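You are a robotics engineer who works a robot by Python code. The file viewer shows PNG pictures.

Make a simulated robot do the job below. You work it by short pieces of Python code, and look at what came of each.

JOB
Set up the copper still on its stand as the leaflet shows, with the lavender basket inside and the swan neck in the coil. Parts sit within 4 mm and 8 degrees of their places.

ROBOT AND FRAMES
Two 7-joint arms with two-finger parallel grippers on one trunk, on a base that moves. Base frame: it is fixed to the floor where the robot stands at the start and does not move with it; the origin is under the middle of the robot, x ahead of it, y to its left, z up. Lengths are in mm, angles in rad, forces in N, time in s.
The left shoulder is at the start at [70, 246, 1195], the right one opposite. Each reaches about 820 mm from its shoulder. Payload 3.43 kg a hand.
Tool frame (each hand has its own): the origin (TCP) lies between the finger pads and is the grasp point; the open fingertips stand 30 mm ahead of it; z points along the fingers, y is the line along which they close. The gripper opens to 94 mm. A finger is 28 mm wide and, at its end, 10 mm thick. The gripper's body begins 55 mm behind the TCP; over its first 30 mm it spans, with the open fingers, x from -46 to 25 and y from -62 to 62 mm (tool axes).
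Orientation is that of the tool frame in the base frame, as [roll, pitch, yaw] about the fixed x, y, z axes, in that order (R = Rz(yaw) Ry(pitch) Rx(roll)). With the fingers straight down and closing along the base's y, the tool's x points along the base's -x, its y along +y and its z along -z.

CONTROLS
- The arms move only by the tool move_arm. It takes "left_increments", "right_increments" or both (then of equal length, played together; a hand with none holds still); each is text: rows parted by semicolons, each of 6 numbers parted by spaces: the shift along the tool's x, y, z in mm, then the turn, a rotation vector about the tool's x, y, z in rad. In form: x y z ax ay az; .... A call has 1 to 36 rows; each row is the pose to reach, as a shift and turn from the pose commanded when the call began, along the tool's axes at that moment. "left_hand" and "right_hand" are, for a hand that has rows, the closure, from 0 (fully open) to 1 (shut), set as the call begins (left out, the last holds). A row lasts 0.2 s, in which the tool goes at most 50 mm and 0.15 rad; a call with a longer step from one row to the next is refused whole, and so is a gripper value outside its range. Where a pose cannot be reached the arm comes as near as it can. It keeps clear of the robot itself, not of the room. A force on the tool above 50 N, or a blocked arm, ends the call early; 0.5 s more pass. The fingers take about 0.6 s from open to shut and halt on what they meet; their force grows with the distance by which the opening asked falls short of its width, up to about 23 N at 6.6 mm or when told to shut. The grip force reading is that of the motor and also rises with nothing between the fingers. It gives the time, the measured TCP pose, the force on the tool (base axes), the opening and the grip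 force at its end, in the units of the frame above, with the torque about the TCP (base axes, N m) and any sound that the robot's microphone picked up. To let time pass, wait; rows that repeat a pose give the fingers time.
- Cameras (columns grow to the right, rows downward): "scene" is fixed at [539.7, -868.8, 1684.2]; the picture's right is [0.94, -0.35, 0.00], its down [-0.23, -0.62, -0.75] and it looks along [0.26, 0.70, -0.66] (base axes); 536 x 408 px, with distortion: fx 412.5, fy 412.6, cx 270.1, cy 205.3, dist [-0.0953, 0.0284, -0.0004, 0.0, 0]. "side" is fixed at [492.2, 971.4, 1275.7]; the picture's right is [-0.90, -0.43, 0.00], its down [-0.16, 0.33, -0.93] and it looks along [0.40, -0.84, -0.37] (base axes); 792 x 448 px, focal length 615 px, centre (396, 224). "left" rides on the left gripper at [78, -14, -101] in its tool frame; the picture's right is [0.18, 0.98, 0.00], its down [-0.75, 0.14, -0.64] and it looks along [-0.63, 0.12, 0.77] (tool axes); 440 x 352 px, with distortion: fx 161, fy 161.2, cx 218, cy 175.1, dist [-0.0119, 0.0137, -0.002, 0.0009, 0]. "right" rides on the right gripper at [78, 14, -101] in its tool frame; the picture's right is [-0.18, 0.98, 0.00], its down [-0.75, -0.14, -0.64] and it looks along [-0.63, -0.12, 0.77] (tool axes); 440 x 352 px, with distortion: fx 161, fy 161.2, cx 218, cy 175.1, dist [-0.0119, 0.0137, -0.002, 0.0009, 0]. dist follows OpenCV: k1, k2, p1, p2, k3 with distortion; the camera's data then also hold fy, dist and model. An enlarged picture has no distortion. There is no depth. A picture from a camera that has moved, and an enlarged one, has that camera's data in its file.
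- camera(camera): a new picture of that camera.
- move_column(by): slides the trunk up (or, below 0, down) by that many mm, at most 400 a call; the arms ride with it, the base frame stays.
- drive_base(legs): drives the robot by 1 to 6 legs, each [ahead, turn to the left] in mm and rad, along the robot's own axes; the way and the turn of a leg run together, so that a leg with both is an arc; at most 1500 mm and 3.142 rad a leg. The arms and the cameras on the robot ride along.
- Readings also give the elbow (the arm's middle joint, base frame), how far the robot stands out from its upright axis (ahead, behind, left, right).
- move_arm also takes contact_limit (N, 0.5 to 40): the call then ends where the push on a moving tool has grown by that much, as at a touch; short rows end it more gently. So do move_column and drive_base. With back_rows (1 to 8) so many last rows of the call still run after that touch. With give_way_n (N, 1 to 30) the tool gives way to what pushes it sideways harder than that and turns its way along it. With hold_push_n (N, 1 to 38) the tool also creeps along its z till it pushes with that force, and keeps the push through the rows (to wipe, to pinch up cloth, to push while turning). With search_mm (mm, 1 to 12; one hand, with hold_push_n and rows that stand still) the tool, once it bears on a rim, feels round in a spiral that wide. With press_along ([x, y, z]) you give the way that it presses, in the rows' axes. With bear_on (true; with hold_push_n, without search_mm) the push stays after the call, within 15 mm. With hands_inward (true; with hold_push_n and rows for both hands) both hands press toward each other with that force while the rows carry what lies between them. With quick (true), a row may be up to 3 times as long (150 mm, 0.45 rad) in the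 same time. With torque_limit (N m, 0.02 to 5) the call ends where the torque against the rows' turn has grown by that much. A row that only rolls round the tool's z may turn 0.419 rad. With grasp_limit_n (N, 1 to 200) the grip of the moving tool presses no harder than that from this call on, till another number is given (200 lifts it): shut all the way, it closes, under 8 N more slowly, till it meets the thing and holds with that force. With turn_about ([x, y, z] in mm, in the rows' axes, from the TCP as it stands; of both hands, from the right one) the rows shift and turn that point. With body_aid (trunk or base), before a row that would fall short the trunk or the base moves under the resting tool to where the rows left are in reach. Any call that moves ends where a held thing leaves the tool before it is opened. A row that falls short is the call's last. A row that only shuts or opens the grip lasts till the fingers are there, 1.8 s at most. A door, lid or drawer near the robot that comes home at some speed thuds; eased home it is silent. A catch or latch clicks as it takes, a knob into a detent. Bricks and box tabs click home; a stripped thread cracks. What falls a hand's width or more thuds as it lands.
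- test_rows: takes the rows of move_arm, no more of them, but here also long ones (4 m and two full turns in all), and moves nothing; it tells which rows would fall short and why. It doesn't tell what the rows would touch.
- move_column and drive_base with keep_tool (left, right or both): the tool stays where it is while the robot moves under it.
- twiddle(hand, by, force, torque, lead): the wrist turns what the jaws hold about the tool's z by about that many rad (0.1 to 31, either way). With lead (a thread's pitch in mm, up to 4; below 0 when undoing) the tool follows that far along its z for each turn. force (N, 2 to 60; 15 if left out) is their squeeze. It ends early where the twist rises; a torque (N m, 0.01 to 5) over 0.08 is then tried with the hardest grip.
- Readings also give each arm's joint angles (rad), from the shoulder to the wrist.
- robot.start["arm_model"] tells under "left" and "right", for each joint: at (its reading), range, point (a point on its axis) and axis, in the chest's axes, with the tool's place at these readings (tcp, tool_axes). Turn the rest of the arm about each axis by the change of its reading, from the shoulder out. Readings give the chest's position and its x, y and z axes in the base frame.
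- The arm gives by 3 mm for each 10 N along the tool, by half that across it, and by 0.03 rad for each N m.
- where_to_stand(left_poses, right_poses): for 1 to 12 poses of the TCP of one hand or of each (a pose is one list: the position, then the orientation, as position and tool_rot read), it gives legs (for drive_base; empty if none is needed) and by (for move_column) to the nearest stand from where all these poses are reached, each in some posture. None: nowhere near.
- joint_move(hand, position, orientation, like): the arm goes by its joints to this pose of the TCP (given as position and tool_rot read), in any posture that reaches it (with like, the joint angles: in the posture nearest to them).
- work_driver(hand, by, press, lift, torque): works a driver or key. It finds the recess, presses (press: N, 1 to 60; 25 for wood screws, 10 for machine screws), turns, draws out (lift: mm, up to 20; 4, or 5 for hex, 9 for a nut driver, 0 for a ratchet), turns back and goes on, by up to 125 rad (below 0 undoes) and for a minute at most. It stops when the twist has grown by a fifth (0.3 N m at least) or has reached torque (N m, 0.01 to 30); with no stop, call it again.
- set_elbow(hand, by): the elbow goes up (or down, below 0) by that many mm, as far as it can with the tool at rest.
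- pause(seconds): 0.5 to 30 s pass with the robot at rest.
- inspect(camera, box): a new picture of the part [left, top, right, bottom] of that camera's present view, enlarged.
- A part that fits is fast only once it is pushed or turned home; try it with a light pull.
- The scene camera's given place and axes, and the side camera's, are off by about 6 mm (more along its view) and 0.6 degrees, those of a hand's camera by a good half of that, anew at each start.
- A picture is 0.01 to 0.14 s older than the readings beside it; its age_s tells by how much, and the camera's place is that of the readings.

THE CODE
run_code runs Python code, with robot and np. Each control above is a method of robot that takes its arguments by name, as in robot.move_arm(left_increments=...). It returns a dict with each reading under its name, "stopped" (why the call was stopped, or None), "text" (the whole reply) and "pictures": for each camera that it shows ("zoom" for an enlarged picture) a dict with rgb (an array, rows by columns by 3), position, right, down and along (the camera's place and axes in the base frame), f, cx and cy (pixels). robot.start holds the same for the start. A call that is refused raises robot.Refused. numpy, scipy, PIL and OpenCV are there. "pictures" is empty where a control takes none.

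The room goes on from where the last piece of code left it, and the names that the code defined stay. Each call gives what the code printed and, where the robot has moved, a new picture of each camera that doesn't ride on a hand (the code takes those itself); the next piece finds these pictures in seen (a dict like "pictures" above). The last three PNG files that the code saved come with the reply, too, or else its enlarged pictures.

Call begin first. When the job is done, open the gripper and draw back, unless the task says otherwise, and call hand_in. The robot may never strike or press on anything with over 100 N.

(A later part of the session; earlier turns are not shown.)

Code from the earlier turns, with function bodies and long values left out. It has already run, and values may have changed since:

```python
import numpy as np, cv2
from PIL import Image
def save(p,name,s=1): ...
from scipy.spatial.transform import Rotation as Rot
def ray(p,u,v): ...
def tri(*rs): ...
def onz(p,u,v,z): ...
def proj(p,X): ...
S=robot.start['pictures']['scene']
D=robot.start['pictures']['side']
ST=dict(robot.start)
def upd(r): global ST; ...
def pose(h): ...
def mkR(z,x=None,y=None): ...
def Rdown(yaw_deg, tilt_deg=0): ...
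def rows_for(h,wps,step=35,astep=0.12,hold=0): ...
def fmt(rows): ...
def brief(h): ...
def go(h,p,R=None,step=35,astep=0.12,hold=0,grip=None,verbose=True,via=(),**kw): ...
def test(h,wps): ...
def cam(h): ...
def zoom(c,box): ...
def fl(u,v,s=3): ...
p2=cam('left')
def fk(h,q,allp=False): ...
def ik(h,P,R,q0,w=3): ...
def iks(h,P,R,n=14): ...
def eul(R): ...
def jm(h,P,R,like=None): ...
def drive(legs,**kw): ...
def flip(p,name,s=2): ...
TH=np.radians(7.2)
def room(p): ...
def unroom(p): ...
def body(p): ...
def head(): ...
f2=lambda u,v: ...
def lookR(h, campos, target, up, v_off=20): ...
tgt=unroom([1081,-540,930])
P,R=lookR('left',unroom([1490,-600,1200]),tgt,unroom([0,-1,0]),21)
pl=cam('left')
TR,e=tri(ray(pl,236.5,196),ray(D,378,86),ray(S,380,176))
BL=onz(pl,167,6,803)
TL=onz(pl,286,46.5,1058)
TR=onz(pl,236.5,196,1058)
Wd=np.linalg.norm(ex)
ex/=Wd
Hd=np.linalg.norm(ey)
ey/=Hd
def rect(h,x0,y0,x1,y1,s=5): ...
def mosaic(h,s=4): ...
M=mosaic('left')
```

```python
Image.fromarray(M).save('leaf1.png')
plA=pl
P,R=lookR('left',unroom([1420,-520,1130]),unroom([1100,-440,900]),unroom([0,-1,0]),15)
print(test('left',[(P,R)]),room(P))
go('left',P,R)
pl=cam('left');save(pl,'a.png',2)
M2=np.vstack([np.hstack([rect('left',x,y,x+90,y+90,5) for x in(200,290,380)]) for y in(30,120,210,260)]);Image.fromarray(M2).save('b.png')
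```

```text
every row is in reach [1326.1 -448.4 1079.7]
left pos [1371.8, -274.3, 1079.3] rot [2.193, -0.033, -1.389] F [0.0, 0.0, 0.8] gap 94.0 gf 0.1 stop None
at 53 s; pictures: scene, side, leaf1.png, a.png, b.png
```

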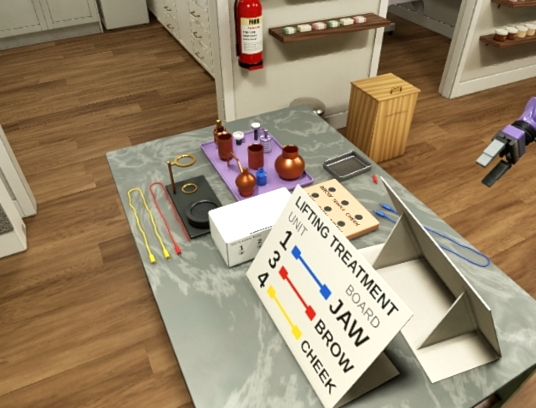

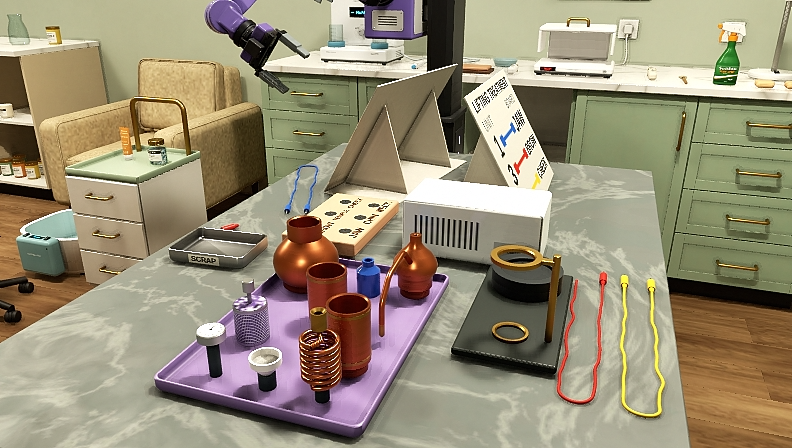

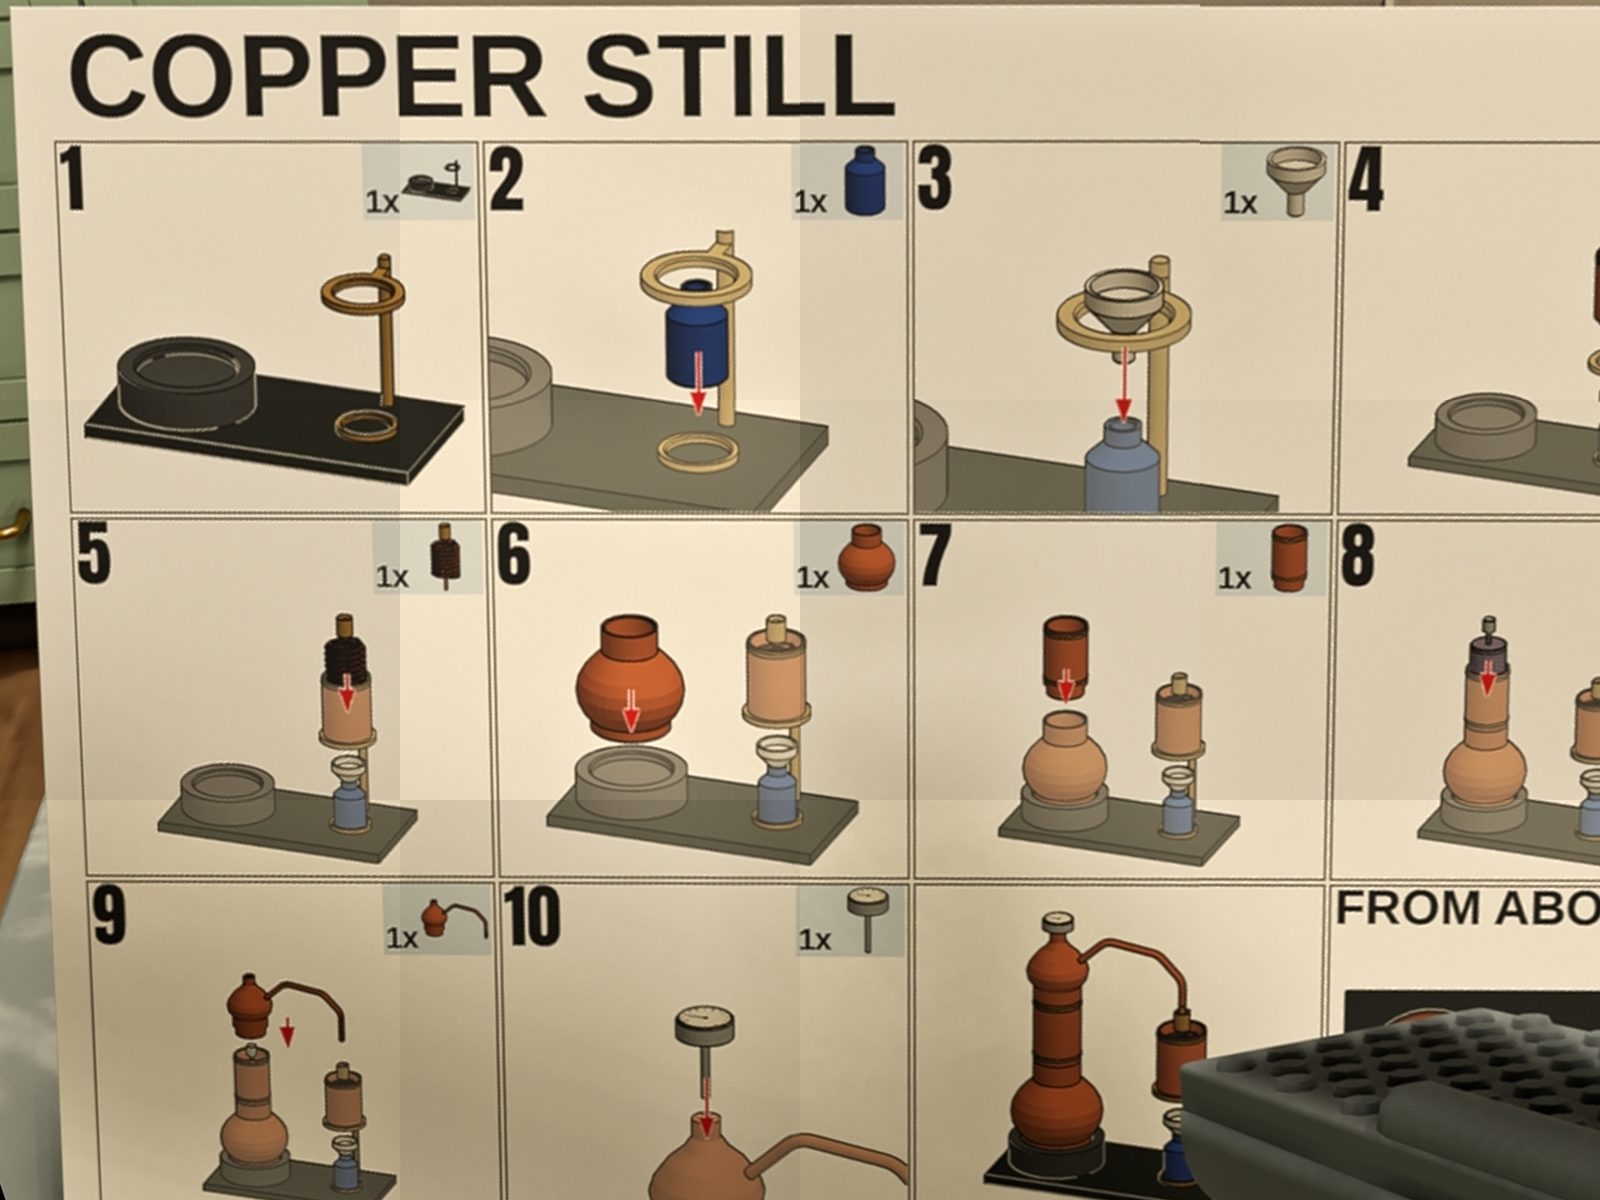

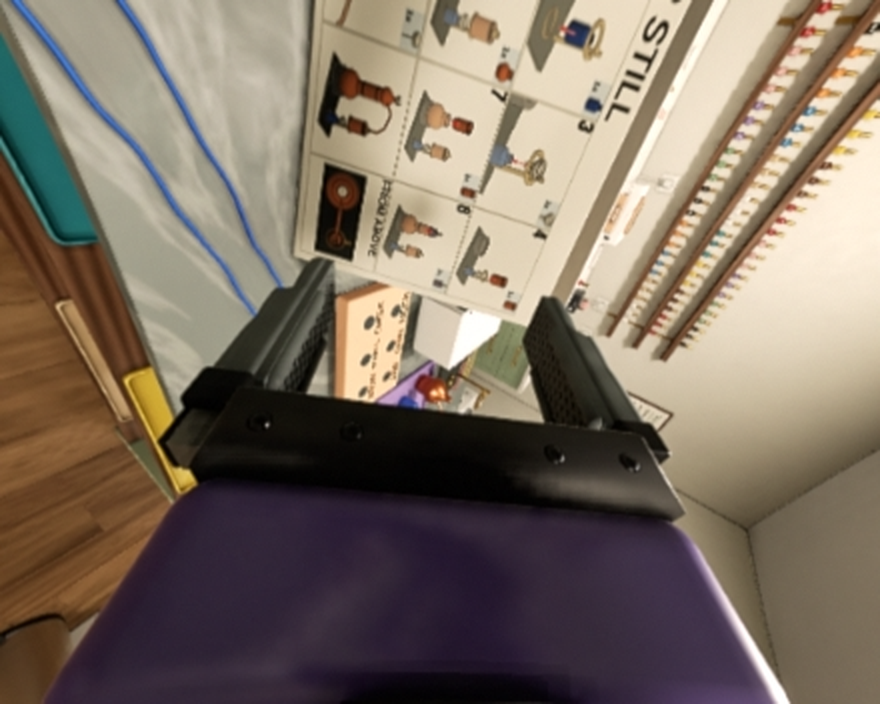

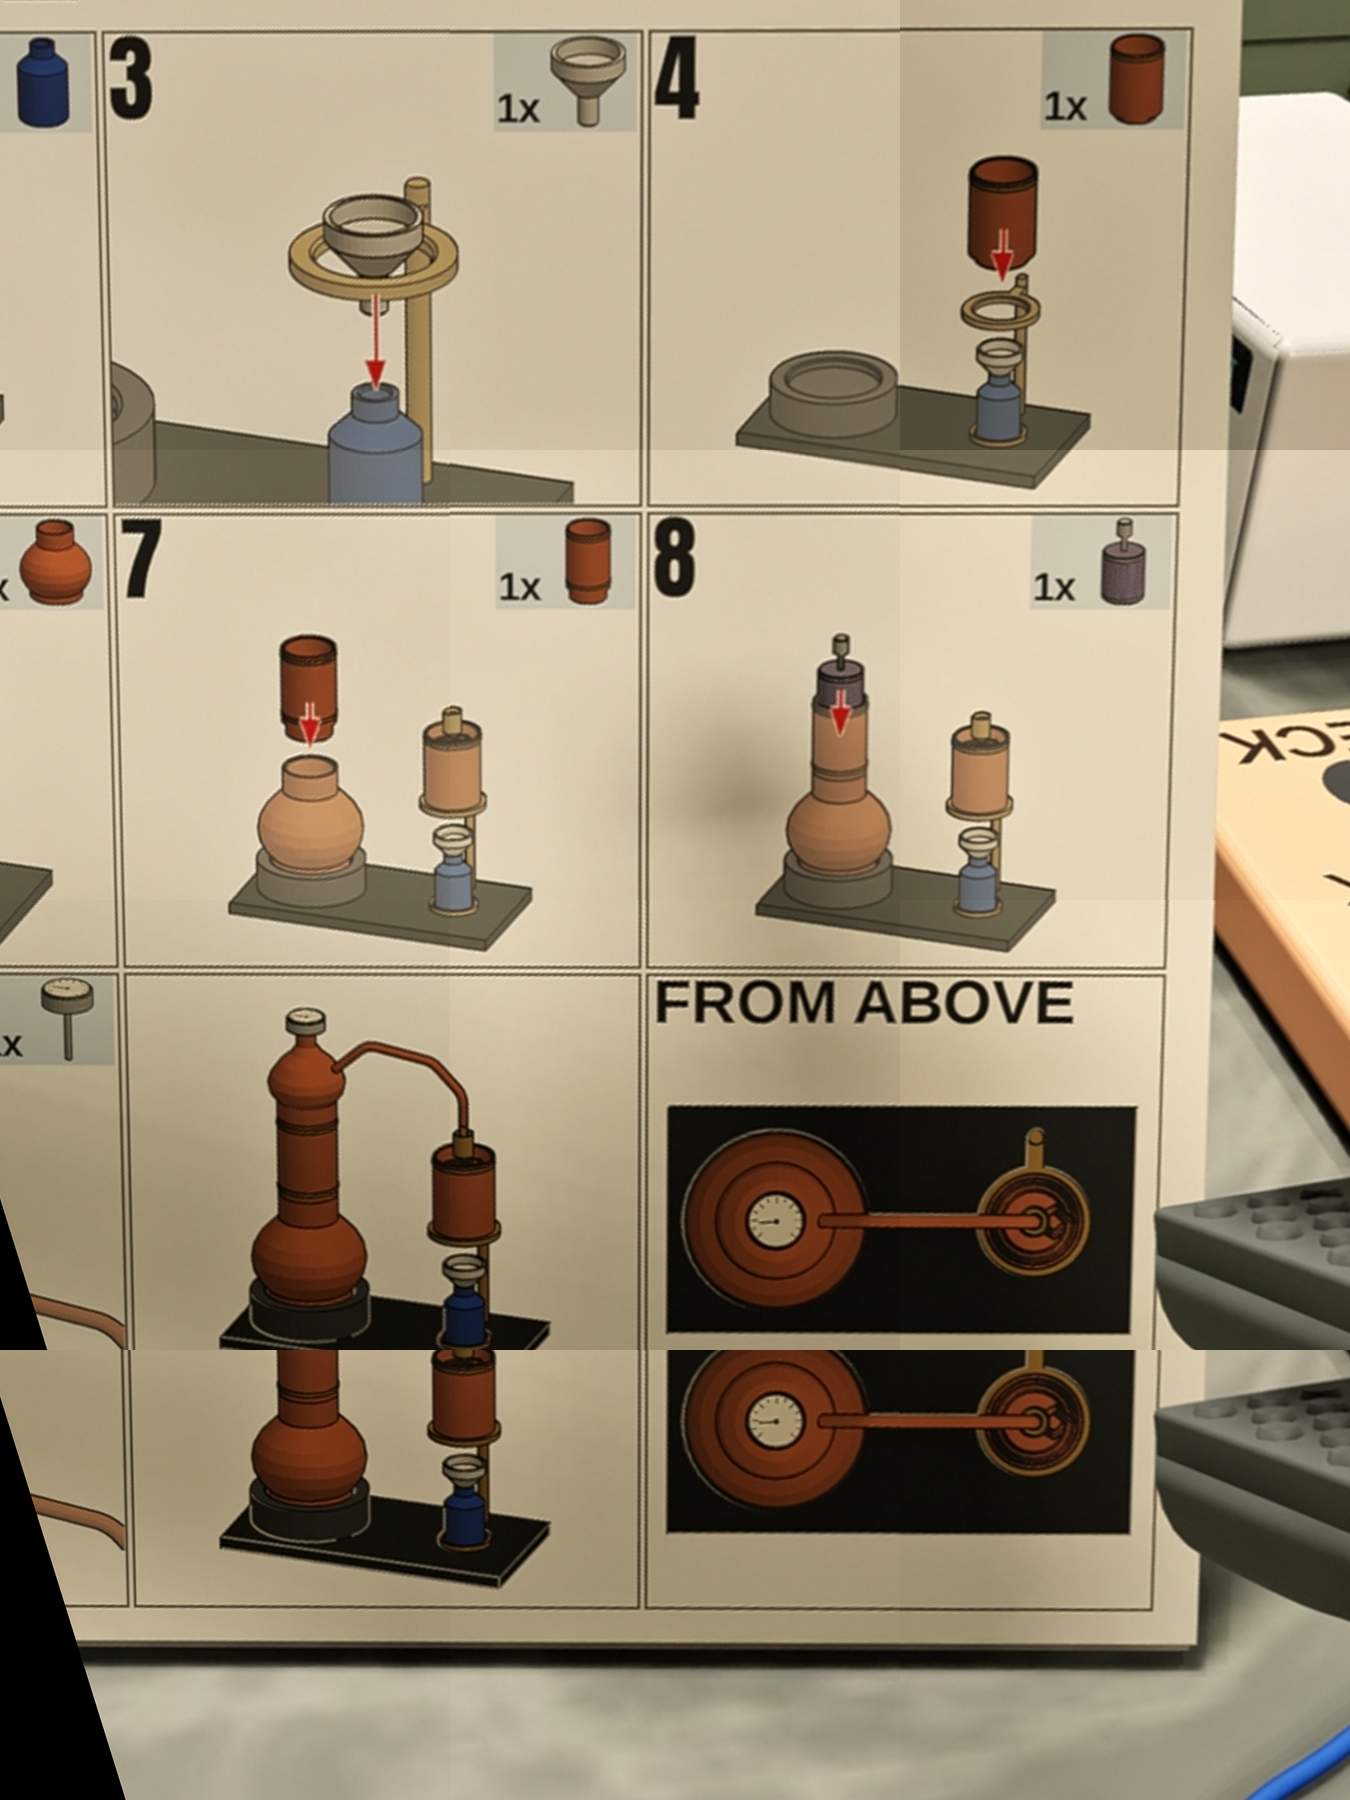

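```python
Image.fromarray(M2).save('leaf2.png')
P,R=lookR('left',unroom([1380,-450,1030]),unroom([1115,-390,860]),unroom([0,-1,0]),12)
print(test('left',[(P,R)]),room(P))
go('left',P,R)
pl=cam('left')
A=np.hstack([rect('left',215,215,335,335,8),rect('left',325,215,445,335,8)]);Image.fromarray(A).save('a.png')
P,R=lookR('left',unroom([1360,-660,1130]),unroom([1060,-680,950]),unroom([0,-1,0]),12)
t=test('left',[(P,R)]);print(t,room(P))
if 'short' not in t:
    go('left',P,R)
    pl=cam('left');save(pl,'b.png',1.5)
    A=np.hstack([rect('left',10,110,130,230,8),rect('left',10,205,130,325,8)]);Image.fromarray(A).save('c.png')
```

```text
left hand would fall short: row 2 (row 2: the arm is stretched; short by 48.0 mm and 0.035 rad; no clear posture reaches the last pose from here; it does with the tool turned by [0.279, 0.035, -0.436] rad about the base axes; with body_aid the robot looks for a place from which the rows are in reach) [1286.1 -374.2  986.4]
left pos [1343.9, -236.2, 1022.4] rot [2.158, -0.023, -1.414] F [-0.4, 0.8, 0.3] gap 94.0 gf 0.1 stop None
  ! left hand out of reach, approached as far as the arm can: row 3 (row 3: the arm is stretched; short by 16.0 mm and 0.017 rad)
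every row is in reach [1251.6 -611.4 1081.3]
left pos [1317.2, -452.3, 1081.5] rot [2.101, -0.125, -1.225] F [1.3, -0.1, 0.4] gap 94.0 gf 0.1 stop None
at 57 s; pictures: scene, side, a.png, b.png, c.png
```

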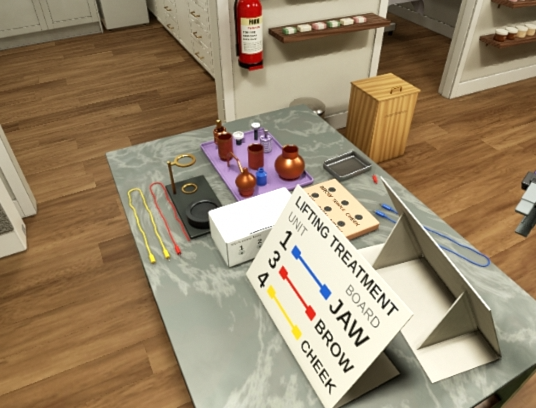

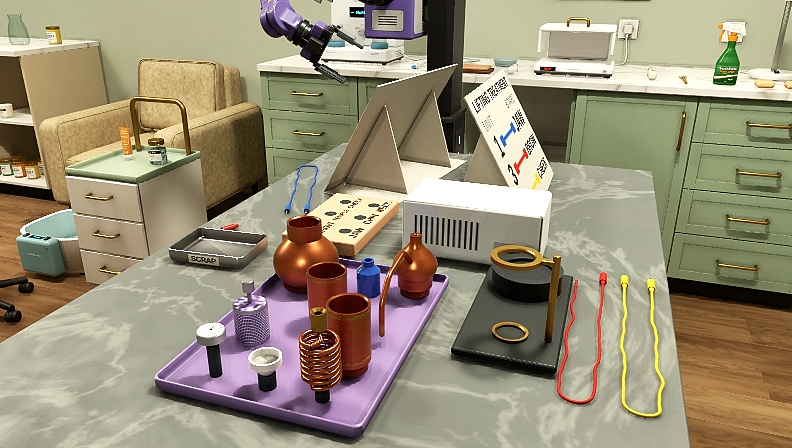

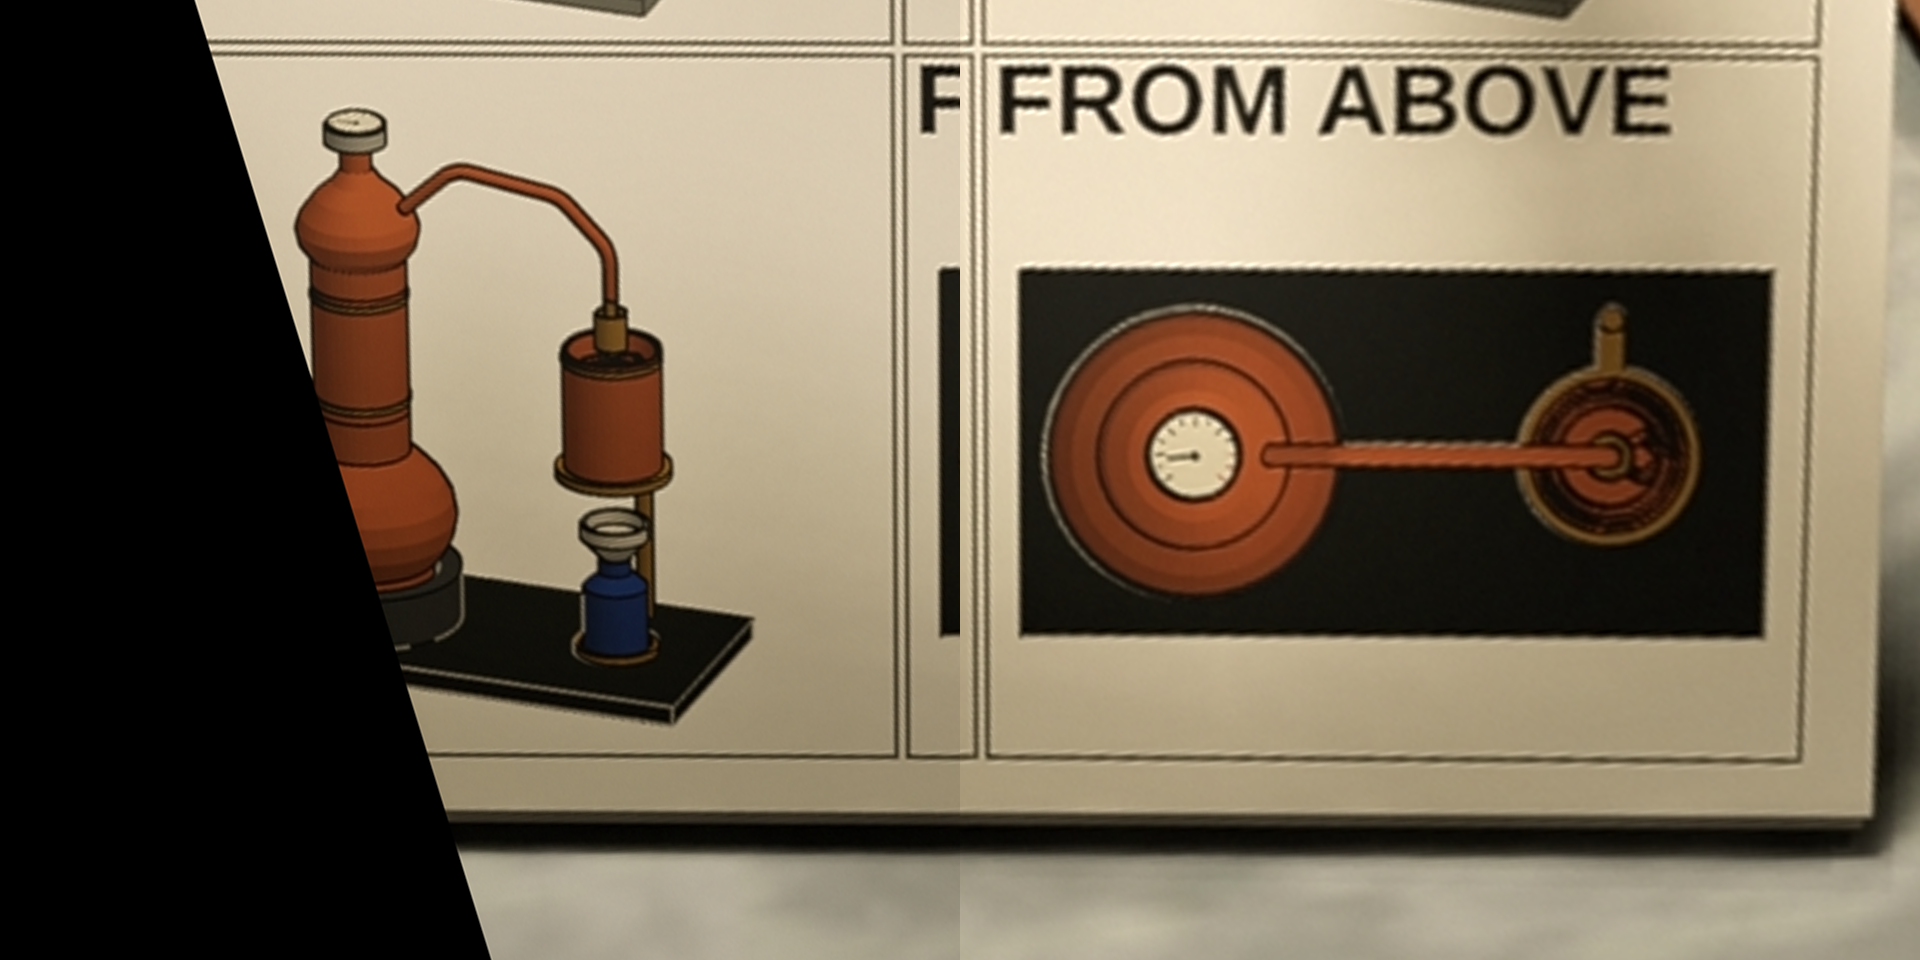

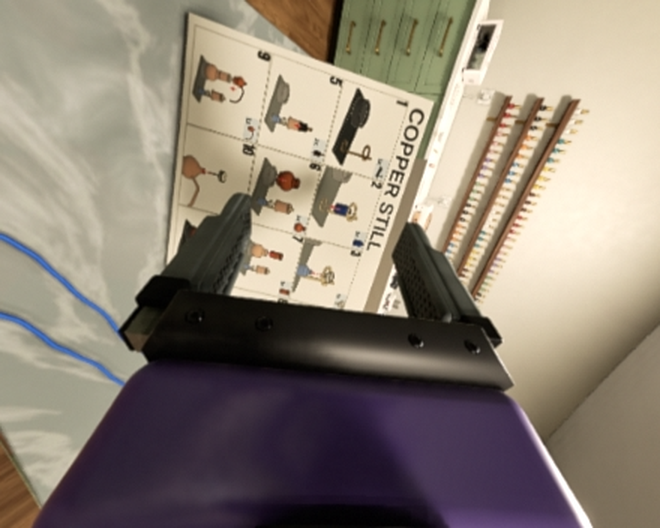

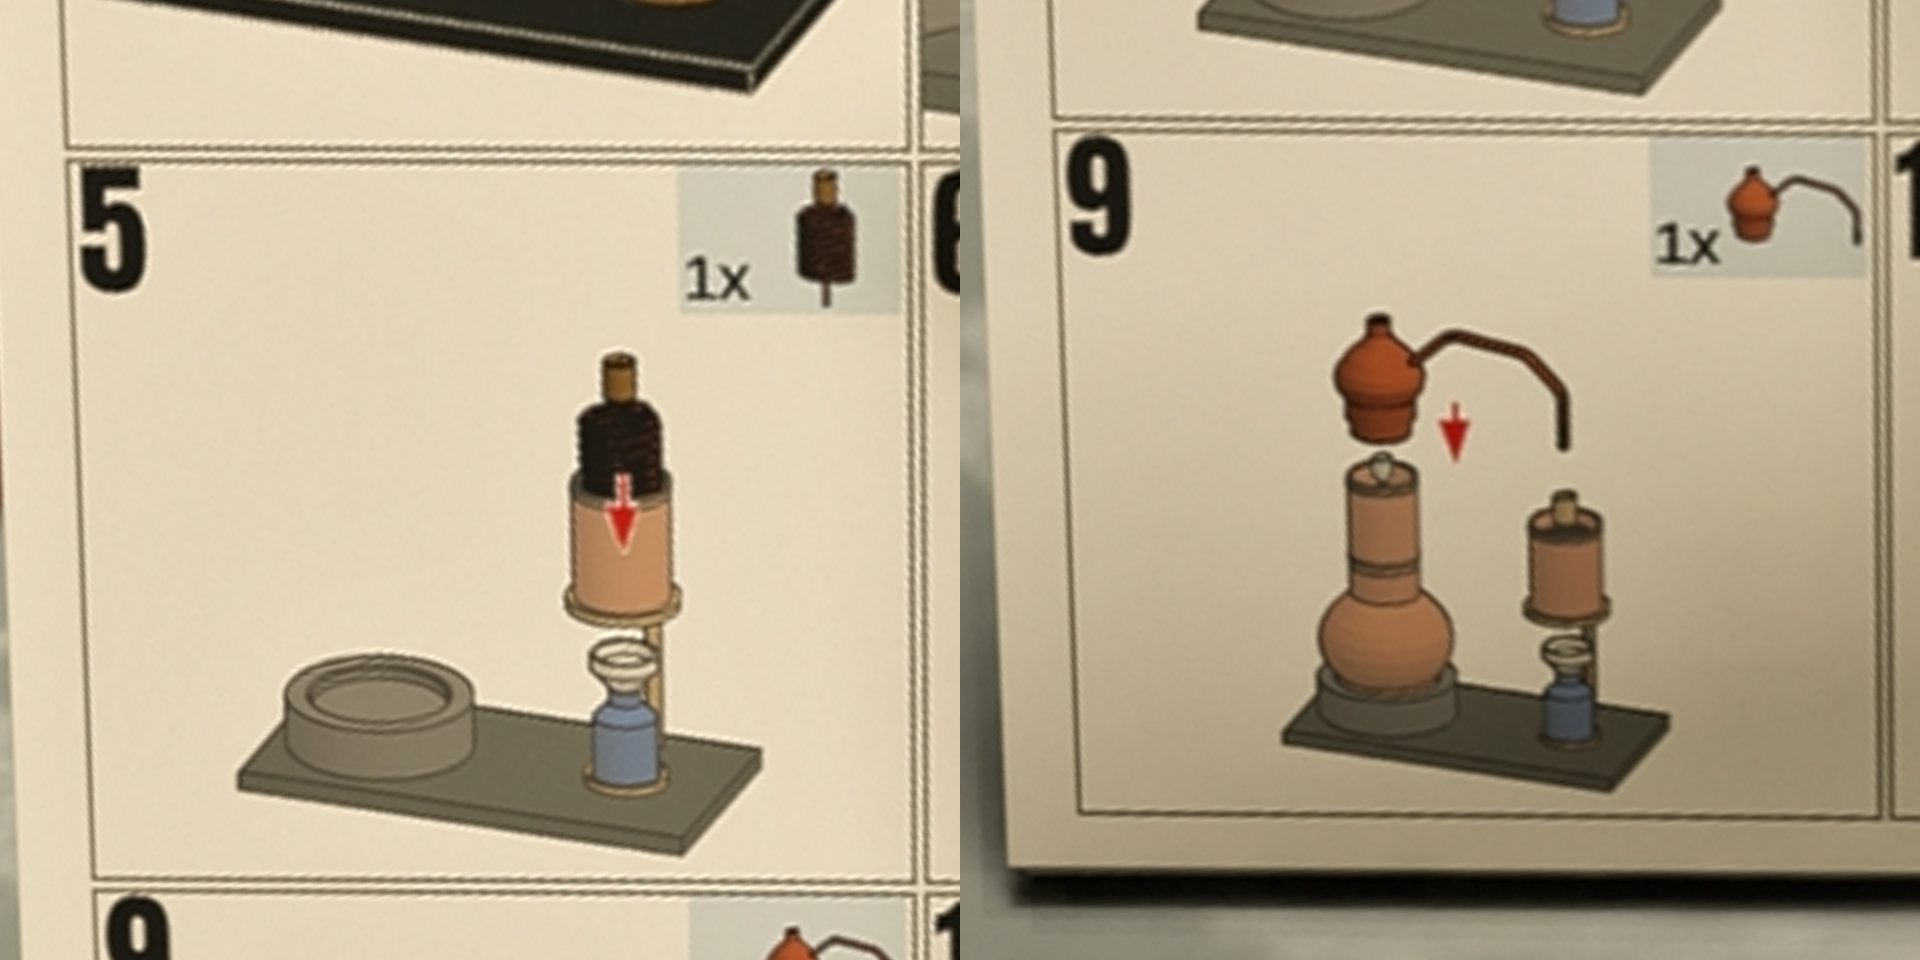

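```python
P,R=lookR('left',unroom([1520,-640,1280]),tgt,unroom([0,-1,0]),12)
go('left',P,R)
jm('left',body([420,170,1230]),Rdown(head(),25),[2.28,1.016,1.36,2.285,1.126,1.805,-2.454])
print(ST['stands out'],ST['robot x, y, heading'])
drive([[0,TH-ST['robot x, y, heading'][2]]])
drive([[-600,0]]);print(room(ST['robot x, y, heading'][:2]))
```

```text
left pos [1490.3, -377.7, 1223.6] rot [2.237, -0.034, -1.409] F [1.2, -0.6, 0.4] gap 94.0 gf 0.1 stop None
left pos [1787.0, -852.0, 1230.2] rot [-3.14, 0.441, -3.026] F [0.2, 0.3, 0.6] gap 94.0 gf 0.1 stop None [2.306, 1.016, 1.325, 2.281, 1.138, 1.778, -2.456]
[448.0, 272.0, 545.0, 521.0] [1389.9, -1070.6, 0.118]
base [1389.9, -1070.6, 0.125] None
base [793.6, -1146.2, 0.133] None
[  643.7 -1236.6]
at 72 s; pictures: scene, side
```

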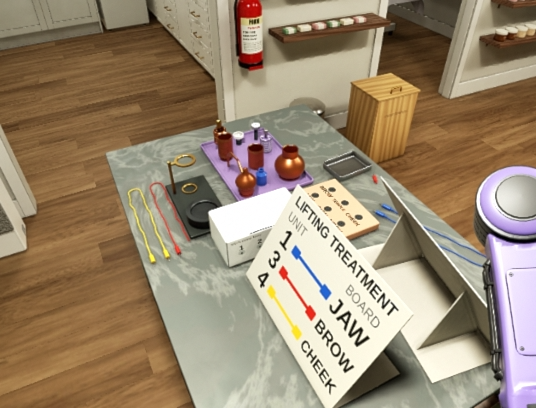

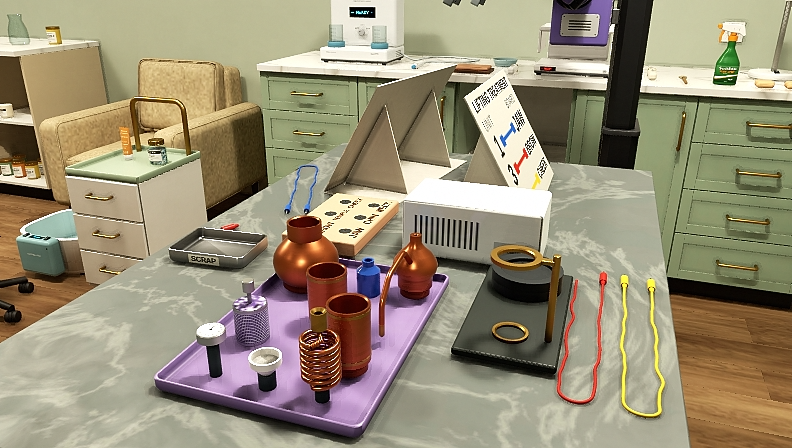

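```python
drive([[-570,0]]);print(room(ST['robot x, y, heading'][:2]))
drive([[0,TH+np.pi/2-ST['robot x, y, heading'][2]]]);print(room(ST['robot x, y, heading'][:2]))
drive([[900,0]]);print(room(ST['robot x, y, heading'][:2]))
for n,(u,v) in dict(wallc=(690,902),wallc2=(663,868),wall_r=(812,858),bin_l=(812,880),bin_f=(870,918),pedal=(905,915),hamp=(932,885),hamp2=(995,938),leftwall=(15,1050)).items(): print(n,room(onz(p2,*fl(u,v),0)))
print('ext bottom',room(tri(ray(p2,*fl(790,690)),ray(S,252,67))[0]),'shelf end',room(tri(ray(p2,*fl(1005,627)),ray(S,390,22))[0]), 'tablecorner',room(onz(p2,*fl(1135,858),800)),room(onz(p2,*fl(850,1052),800)))
pl=cam('left');pr=cam('right');flip(pl,'a.png');flip(pr,'b.png')
```

```text
base [230.0, -1223.9, 0.13] None
[   74.8 -1243.1]
base [227.3, -1224.0, 1.666] None
[   72.1 -1242.8]
base [144.2, -323.5, 1.661] None
[ 102.5 -339. ]
wallc [1309.1 1381.7    0. ]
wallc2 [1294.8 1520.8    0. ]
wall_r [1809.1 1369.7    0. ]
bin_l [1735.1 1300.3    0. ]
bin_f [1800.  1128.8    0. ]
pedal [1918.8 1092.7    0. ]
hamp [2124.9 1130.     0. ]
hamp2 [2120.5  935.4    0. ]
leftwall [ -51.3 1641.     0. ]
ext bottom [1437.9 1247.5  687.5] shelf end [2418.3 1185.   844.7] tablecorner [1358.1  538.9  800. ] [789.2 545.  800. ]
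at 85 s; pictures: scene, side, a.png, b.png
```

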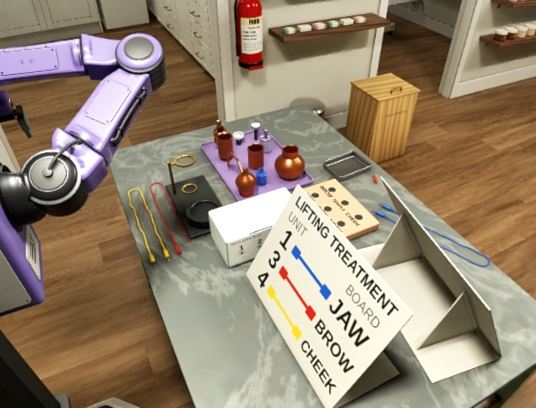

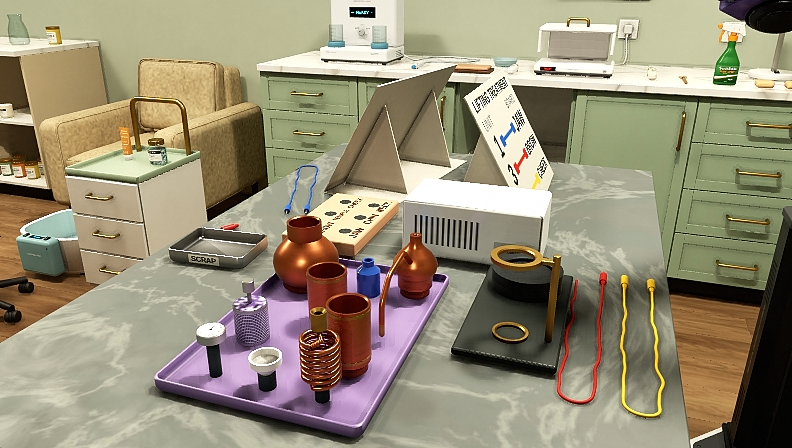

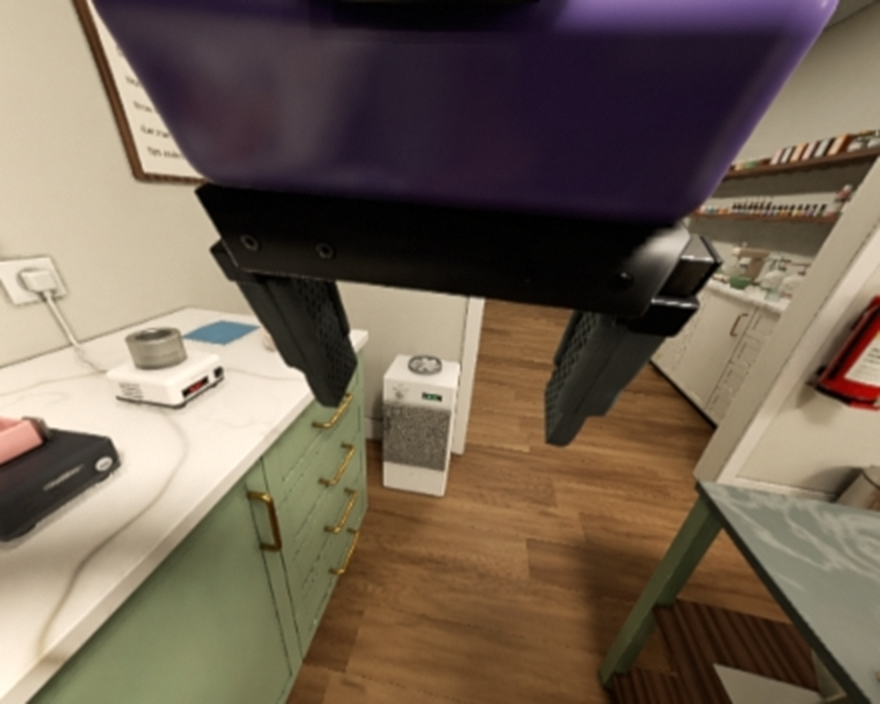

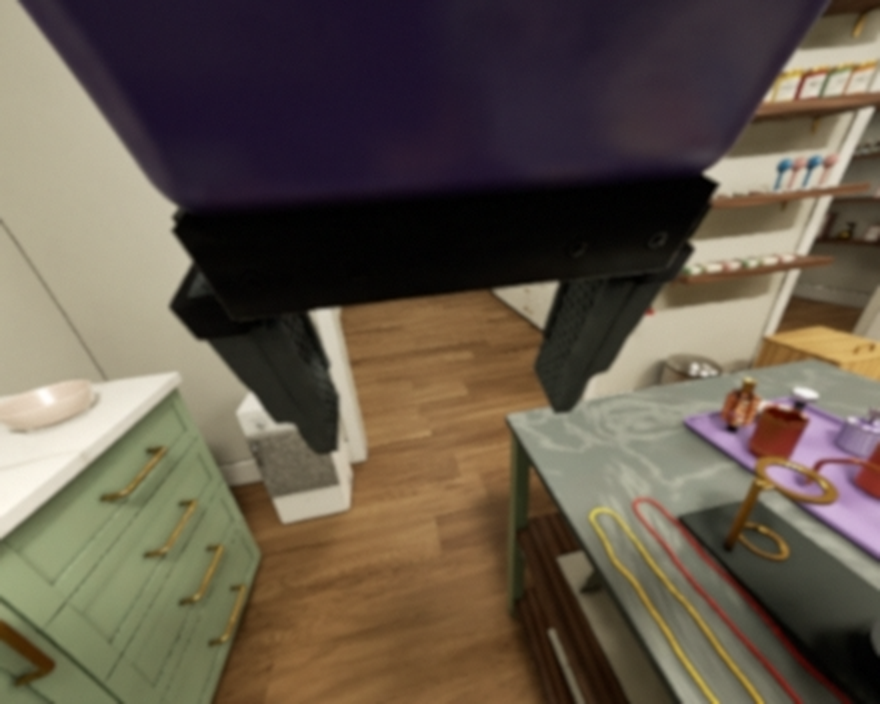

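```python
R0=robot.start['pictures']['right']
for z in (250,300,350):
    print(z,[onz(R0,u/2,v/2,z)[:2] for u,v in[(305,10),(320,48),(390,104),(468,90),(518,10)]],[onz(S,u/2,v/2,z)[:2] for u,v in[(50,683),(155,672),(232,712),(244,800)]])
print(room(tri(ray(pl,*f2(697,483)),ray(pr,*f2(508,416)),ray(S,106,153))[0]), room(onz(pl,*f2(697,483),800)),room(onz(pl,*f2(879,680),800)),room(onz(pr,*f2(690,703),800)))
print('leg',room(onz(pl,*f2(600,680),0)),'purifier',room(onz(pl,*f2(443,496),0)),'counter',room(onz(pl,*f2(366,333),890)),room(onz(pl,*f2(20,703),890)))
```

```text
250 [array([  55.1, -231.6]), array([ 115.1, -224.4]), array([241. , -94.1]), array([250.3, 101.1]), array([139.4, 223. ])] [array([-83.9, 224. ]), array([118.8, 181.8]), array([257. ,  44.1]), array([ 260. , -134.7])]
300 [array([  63. , -218.9]), array([ 120., -212.]), array([239.7, -88.2]), array([248.6,  97.4]), array([143.2, 213.3])] [array([-62.1, 185.9]), array([133.4, 145.1]), array([266.9,  12.3]), array([ 269.8, -160.3])]
350 [array([  70.9, -206.1]), array([ 125. , -199.7]), array([238.5, -82.2]), array([246.8,  93.7]), array([146.9, 203.5])] [array([-40.4, 147.8]), array([148.1, 108.5]), array([276.7, -19.5]), array([ 279.5, -185.9])]
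[473.  557.6 778.8] [453.9 540.2 800. ] [489.3 255.8 800. ] [465.4  44.6 800. ]
leg [471.7 524.6   0. ] purifier [ -93.7 1093.3    0. ] counter [-384.6  888.5  890. ] [-370.2   63.8  890. ]
at 85 s; pictures: none, as the robot has not moved
```

```python
def drive_to(Xr,Yr):
    x,y,a=ST['robot x, y, heading'];t=unroom([Xr,Yr]);d=t-[x,y];b=np.arctan2(d[1],d[0]);L=np.linalg.norm(d)
    da=(b-a+np.pi)%(2*np.pi)-np.pi
    if abs(da)>np.pi/2: da=(da+2*np.pi)%(2*np.pi)-np.pi;L=-L
    drive([[0,da],[L,0]]);print(room(ST['robot x, y, heading'][:2]))
drive_to(133,130)
drive([[0,np.radians(-60)+TH-ST['robot x, y, heading'][2]]]);print(room(ST['robot x, y, heading'][:2]))
print('shoulder',room(fk('left',ST['left_joint angles'],True)[1]))
```

```text
base [113.7, 139.1, 1.635] None
[130.2 123.8]
base [115.3, 137.1, -0.902] None
[131.6 121.6]
shoulder [ 376.2  191.9 1257.7]
at 94 s; pictures: scene, side
```

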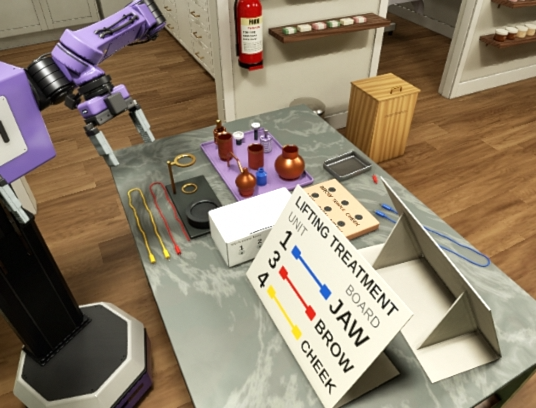

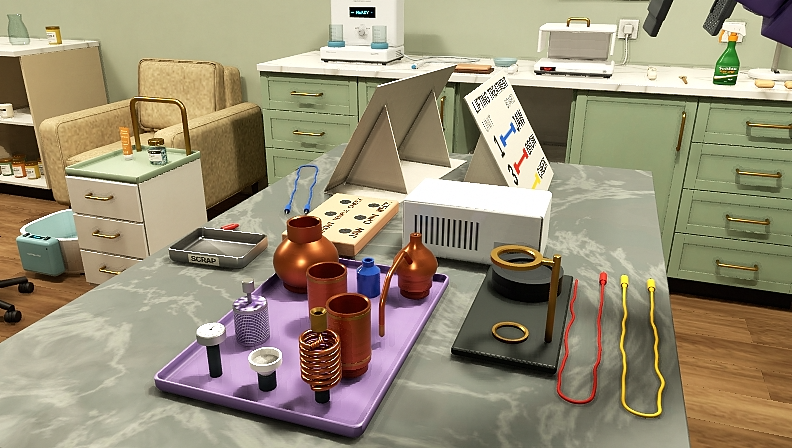

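```python
import time
RM=Rot.from_euler('z',TH).as_matrix()
def rpose(h='left'):
    P,R=pose(h);return RM.T@P,RM.T@R
def rbrief(h='left'):
    P,R=rpose(h);F=RM.T@np.array(ST[h+'_ft_force'])
    tilt=np.degrees(np.arctan2(R[2,0]*-1,-R[2,2]));yaw=np.degrees(np.arctan2(-R[0,1],R[1,1]))
    return '%s P%s yaw %.1f tilt %.1f ylean %.1f F%s gap %s gf %s stop %s'%(h,P.round(1),yaw,tilt,np.degrees(np.arcsin(R[2,1])),F.round(1),ST[h+'_finger_gap'],ST[h+'_grasp_force'],ST.get('stopped'))
def G(P,R=None,h='left',via=(),quiet=False,**kw):
    cv=lambda p,r:(RM@np.array(p,float),None if r is None else RM@r)
    r=go(h,*cv(P,R),via=[cv(*v) for v in via],verbose=False,**kw)
    if not quiet: print(rbrief(h))
    return r
def T(wps,h='left'):
    t=test(h,[(RM@np.array(p,float),None if r is None else RM@r) for p,r in wps]);return t
def SG(P,R=None,h='left',via=(),**kw):
    t=T(list(via)+[(P,R)],h)
    if 'short' in t: raise Exception(t)
    return G(P,R,h,via,**kw)
def toroom(p):
    q=dict(p)
    for k in('position','right','down','along'): q[k]=RM.T@np.array(p[k],float)
    return q
def big(c,box,s=4):
    # stitched, undistorted enlarged picture; box in ideal pinhole pixels of the camera
    base=robot.camera(camera=c)['pictures'][c];H0,W0=base['rgb'].shape[:2]
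    x0,y0,x1,y1=box;W,H=int((x1-x0)*s),int((y1-y0)*s)
    f=base['f']*s;cx=(base['cx']-x0)*s;cy=(base['cy']-y0)*s
    out=np.zeros((H,W,3),np.float32);wt=np.zeros((H,W),np.float32)
    tw,th=W0/s,H0/s;nx=int(np.ceil((x1-x0)/(tw*0.9)));ny=int(np.ceil((y1-y0)/(th*0.9)))
    for i in range(nx):
        for j in range(ny):
            u=x0+(i+.5)*(x1-x0)/nx;v=y0+(j+.5)*(y1-y0)/ny
            if base.get('dist') is not None:
                d=base['right']*(u-base['cx'])/base['f']+base['down']*(v-base['cy'])/base['f']+base['along']
                u,v=proj(base,base['position']+d*1000)[0]
            u=np.clip(u,tw/2,W0-tw/2);v=np.clip(v,th/2,H0-th/2)
            z=zoom(c,np.round([u-tw/2,v-th/2,u+tw/2,v+th/2]))
            k=f/z['f'];A=np.array([[k,0,cx-k*z['cx']],[0,k,cy-k*z['cy']]])
            h_,w_=z['rgb'].shape[:2]
            m=np.minimum.outer(np.minimum(np.arange(h_),np.arange(h_)[::-1]),np.minimum(np.arange(w_),np.arange(w_)[::-1])).astype(np.float32)
            m=cv2.warpAffine(m,A,(W,H));out+=cv2.warpAffine(z['rgb'].astype(np.float32),A,(W,H),flags=cv2.INTER_CUBIC,borderMode=cv2.BORDER_REPLICATE)*m[...,None];wt+=m
    q=toroom(base);q.update(rgb=np.clip(out/np.maximum(wt,1e-6)[...,None],0,255).astype(np.uint8),f=f,cx=cx,cy=cy,dist=None,cam=c);q.pop('fy',None)
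    if c in('left','right'): q['tool']=rpose(c)
    return q
SG([760,170,1080],Rdown(-10,0))
print(ST['left_joint angles'])
t0=time.time();V={}
V[1]=big('left',[60,0,380,200],4);save(V[1],'a.png');print(time.time()-t0)
```

```text
left P[ 759.4  171.2 1079.6] yaw -9.9 tilt -0.0 ylean -0.1 F[ 0.6  0.3 -0.1] gap 94.0 gf 0.1 stop None
[1.7, 2.086, 1.51, 2.028, 0.867, 2.016, -3.018]
17.202992916107178
at 98 s; pictures: scene, side, a.png
```

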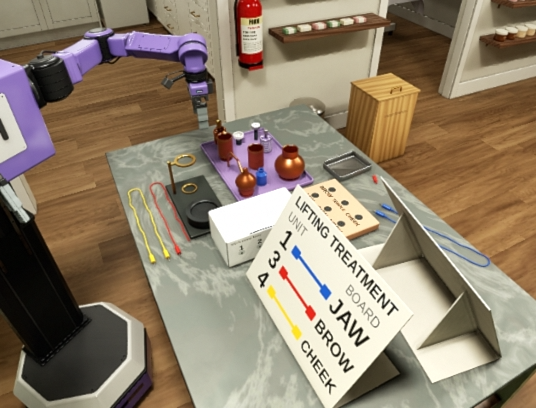

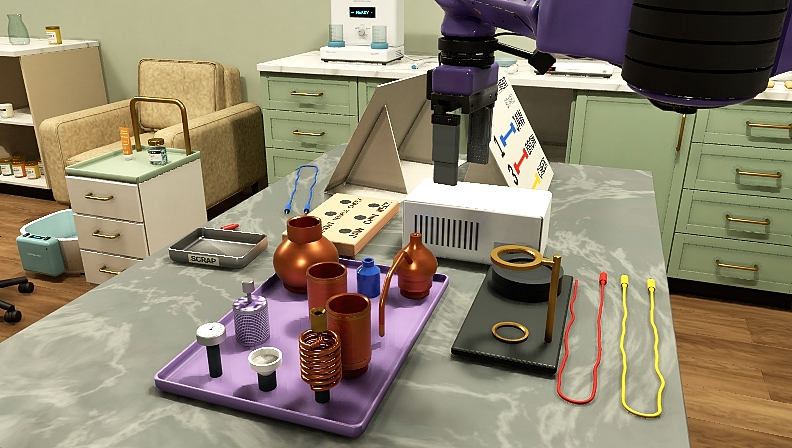

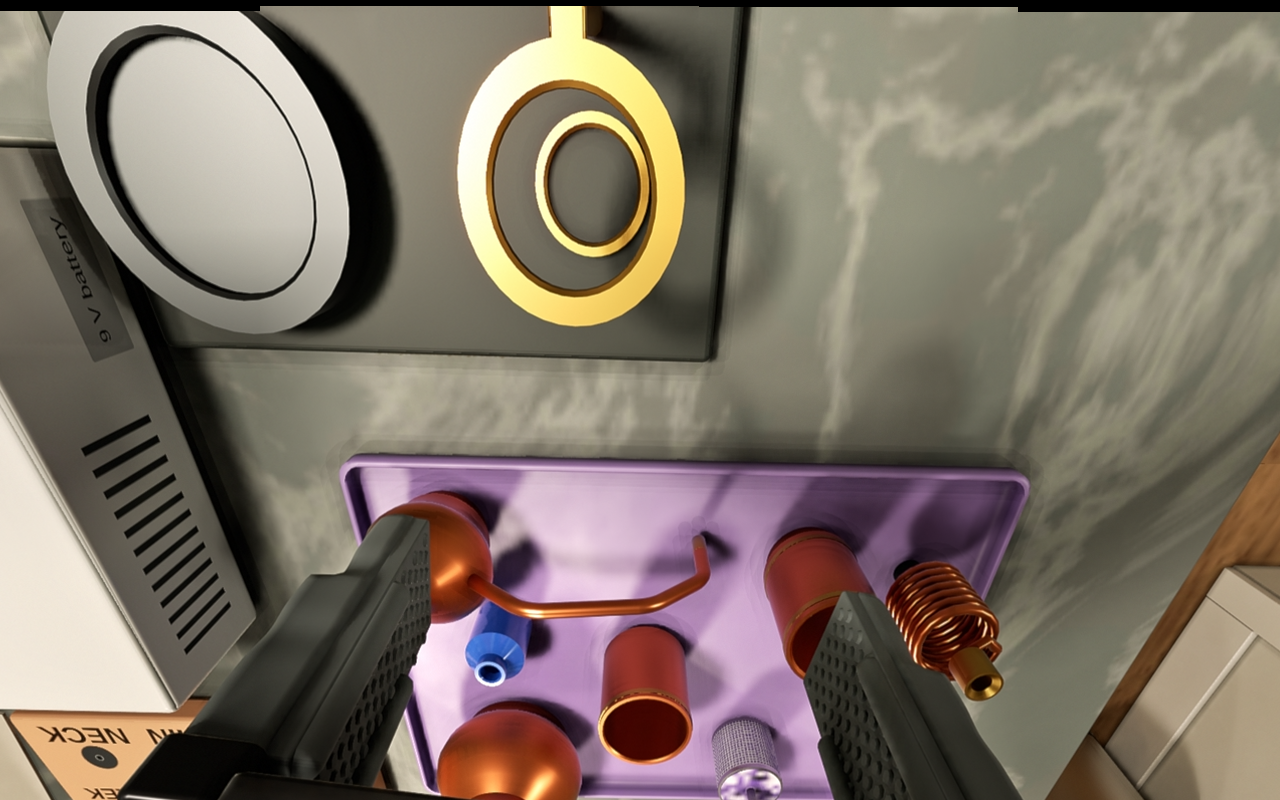

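```python
def RIK(P,R,h='left',n=16):
    out=iks(h,RM@np.array(P,float),RM@R,n)
    for o in out[:7]: print('  ',o[0],room(o[1]),o[2])
print('pick');RIK([930,100,900],Rdown(0,20))
print('under ring');RIK([690,150,860],Rdown(90,-65))
print('over');RIK([760,170,1080],Rdown(-10,0))
```

```text
pick
   [ 1.34  1.48  1.27  1.32 -1.54 -0.98  1.31] [ 648.3  297.1 1242. ] 1.08
   [ 2.03  0.68 -0.45  1.32  0.29 -0.31  0.15] [ 648.5  114.6 1335. ] 0.94
   [ 1.91  0.51 -0.61  1.32  1.   -0.41 -0.29] [ 634.8   70.  1322. ] 0.91
   [ 2.07  0.76 -0.38  1.32 -0.1  -0.31  0.44] [ 653.2  136.2 1337. ] 0.89
   [ 2.18  1.3   0.19  1.32 -1.35 -0.76  1.27] [ 658.4  264.6 1286. ] 0.79
   [ 2.07  1.39  0.39  1.32  1.27  0.85 -2.29] [ 655.1  279.1 1270. ] 0.71
   [ 1.69  0.29 -0.87  1.32 -1.86  0.69  2.36] [ 607.8   15.9 1278. ] 0.65
under ring
   [ 0.89  1.73  0.93  1.65  1.12 -1.12  0.51] [ 610.9  367.3 1263. ] 0.84
   [ 0.88  1.73  0.94  1.65  1.13 -1.12  0.51] [ 610.7  366.3 1264. ] 0.84
   [ 0.91  1.73  0.91  1.65  1.12 -1.11  0.51] [ 609.9  367.5 1263. ] 0.83
   [ 1.4   0.68 -0.56  1.65 -2.07  2.31  2.32] [ 651.7  116.2 1203. ] 0.55
   [ 1.72  2.07  0.46  1.65  0.4  -0.91  0.86] [ 536.4  432.2 1218. ] 0.49
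   [ 1.36  0.63 -0.58  1.65 -2.07  2.41  2.28] [ 645.1  104.  1192. ] 0.45
   [-0.21 -0.04 -1.9   1.65  0.54  2.19 -2.45] [365.6 245.1 977. ] 0.36
over
   [ 1.46  2.08  1.66  2.02 -0.93 -1.87  1.39] [ 546.1  428.9 1279. ] 0.48
   [ 2.38  0.05 -1.11  2.02  1.16 -1.05 -0.49] [ 519.5   35.2 1463. ] 0.45
   [ 2.36  0.04 -1.12  2.02  1.19 -1.07 -0.5 ] [ 519.9   30.1 1459. ] 0.44
   [ 2.27 -0.   -1.17  2.02  1.32 -1.16 -0.53] [ 519.3   10.  1441. ] 0.4
   [ 1.31 -0.12 -1.76  2.02 -2.23  2.29  1.3 ] [ 519.6  -51.5 1193. ] 0.28
   [ 1.38 -0.13 -1.71  2.02 -2.22  2.19  1.35] [ 519.   -56.5 1212. ] 0.27
   [ 1.58 -0.14 -1.59  2.02  2.18 -1.93 -0.4 ] [ 518.3  -62.4 1266. ] 0.26
at 98 s; pictures: none, as the robot has not moved
```

```python
def JM(P,R,like,h='left'):
    jm(h,RM@np.array(P,float),RM@R,like);print(rbrief(h))
SG([780,170,1180],Rdown(-15,25))
print(ST['left_joint angles'])
try:
    JM([800,170,1160],Rdown(-10,20),[1.6,1.9,1.5,1.9,-1.2,-1.5,1.3])
except robot.Refused as e: print(e)
```

```text
left P[ 779.3  169.8 1182. ] yaw -15.1 tilt 24.9 ylean 0.1 F[ 0.3 -0.2  0.7] gap 94.0 gf 0.1 stop None
[1.682, 2.208, 1.801, 2.203, 0.81, 1.88, -3.012]
left pos [772.9, 270.5, 1162.1] rot [-3.138, 0.347, 3.093] F [0.4, -0.2, -1.2] gap 94.0 gf 0.1 stop None [1.478, 2.15, 1.862, 2.087, -1.108, -1.794, 1.36]
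left P[ 800.7  171.5 1162.1] yaw -10.1 tilt 19.9 ylean -0.2 F[ 0.4 -0.2 -1.2] gap 94.0 gf 0.1 stop None
at 104 s; pictures: scene, side
```

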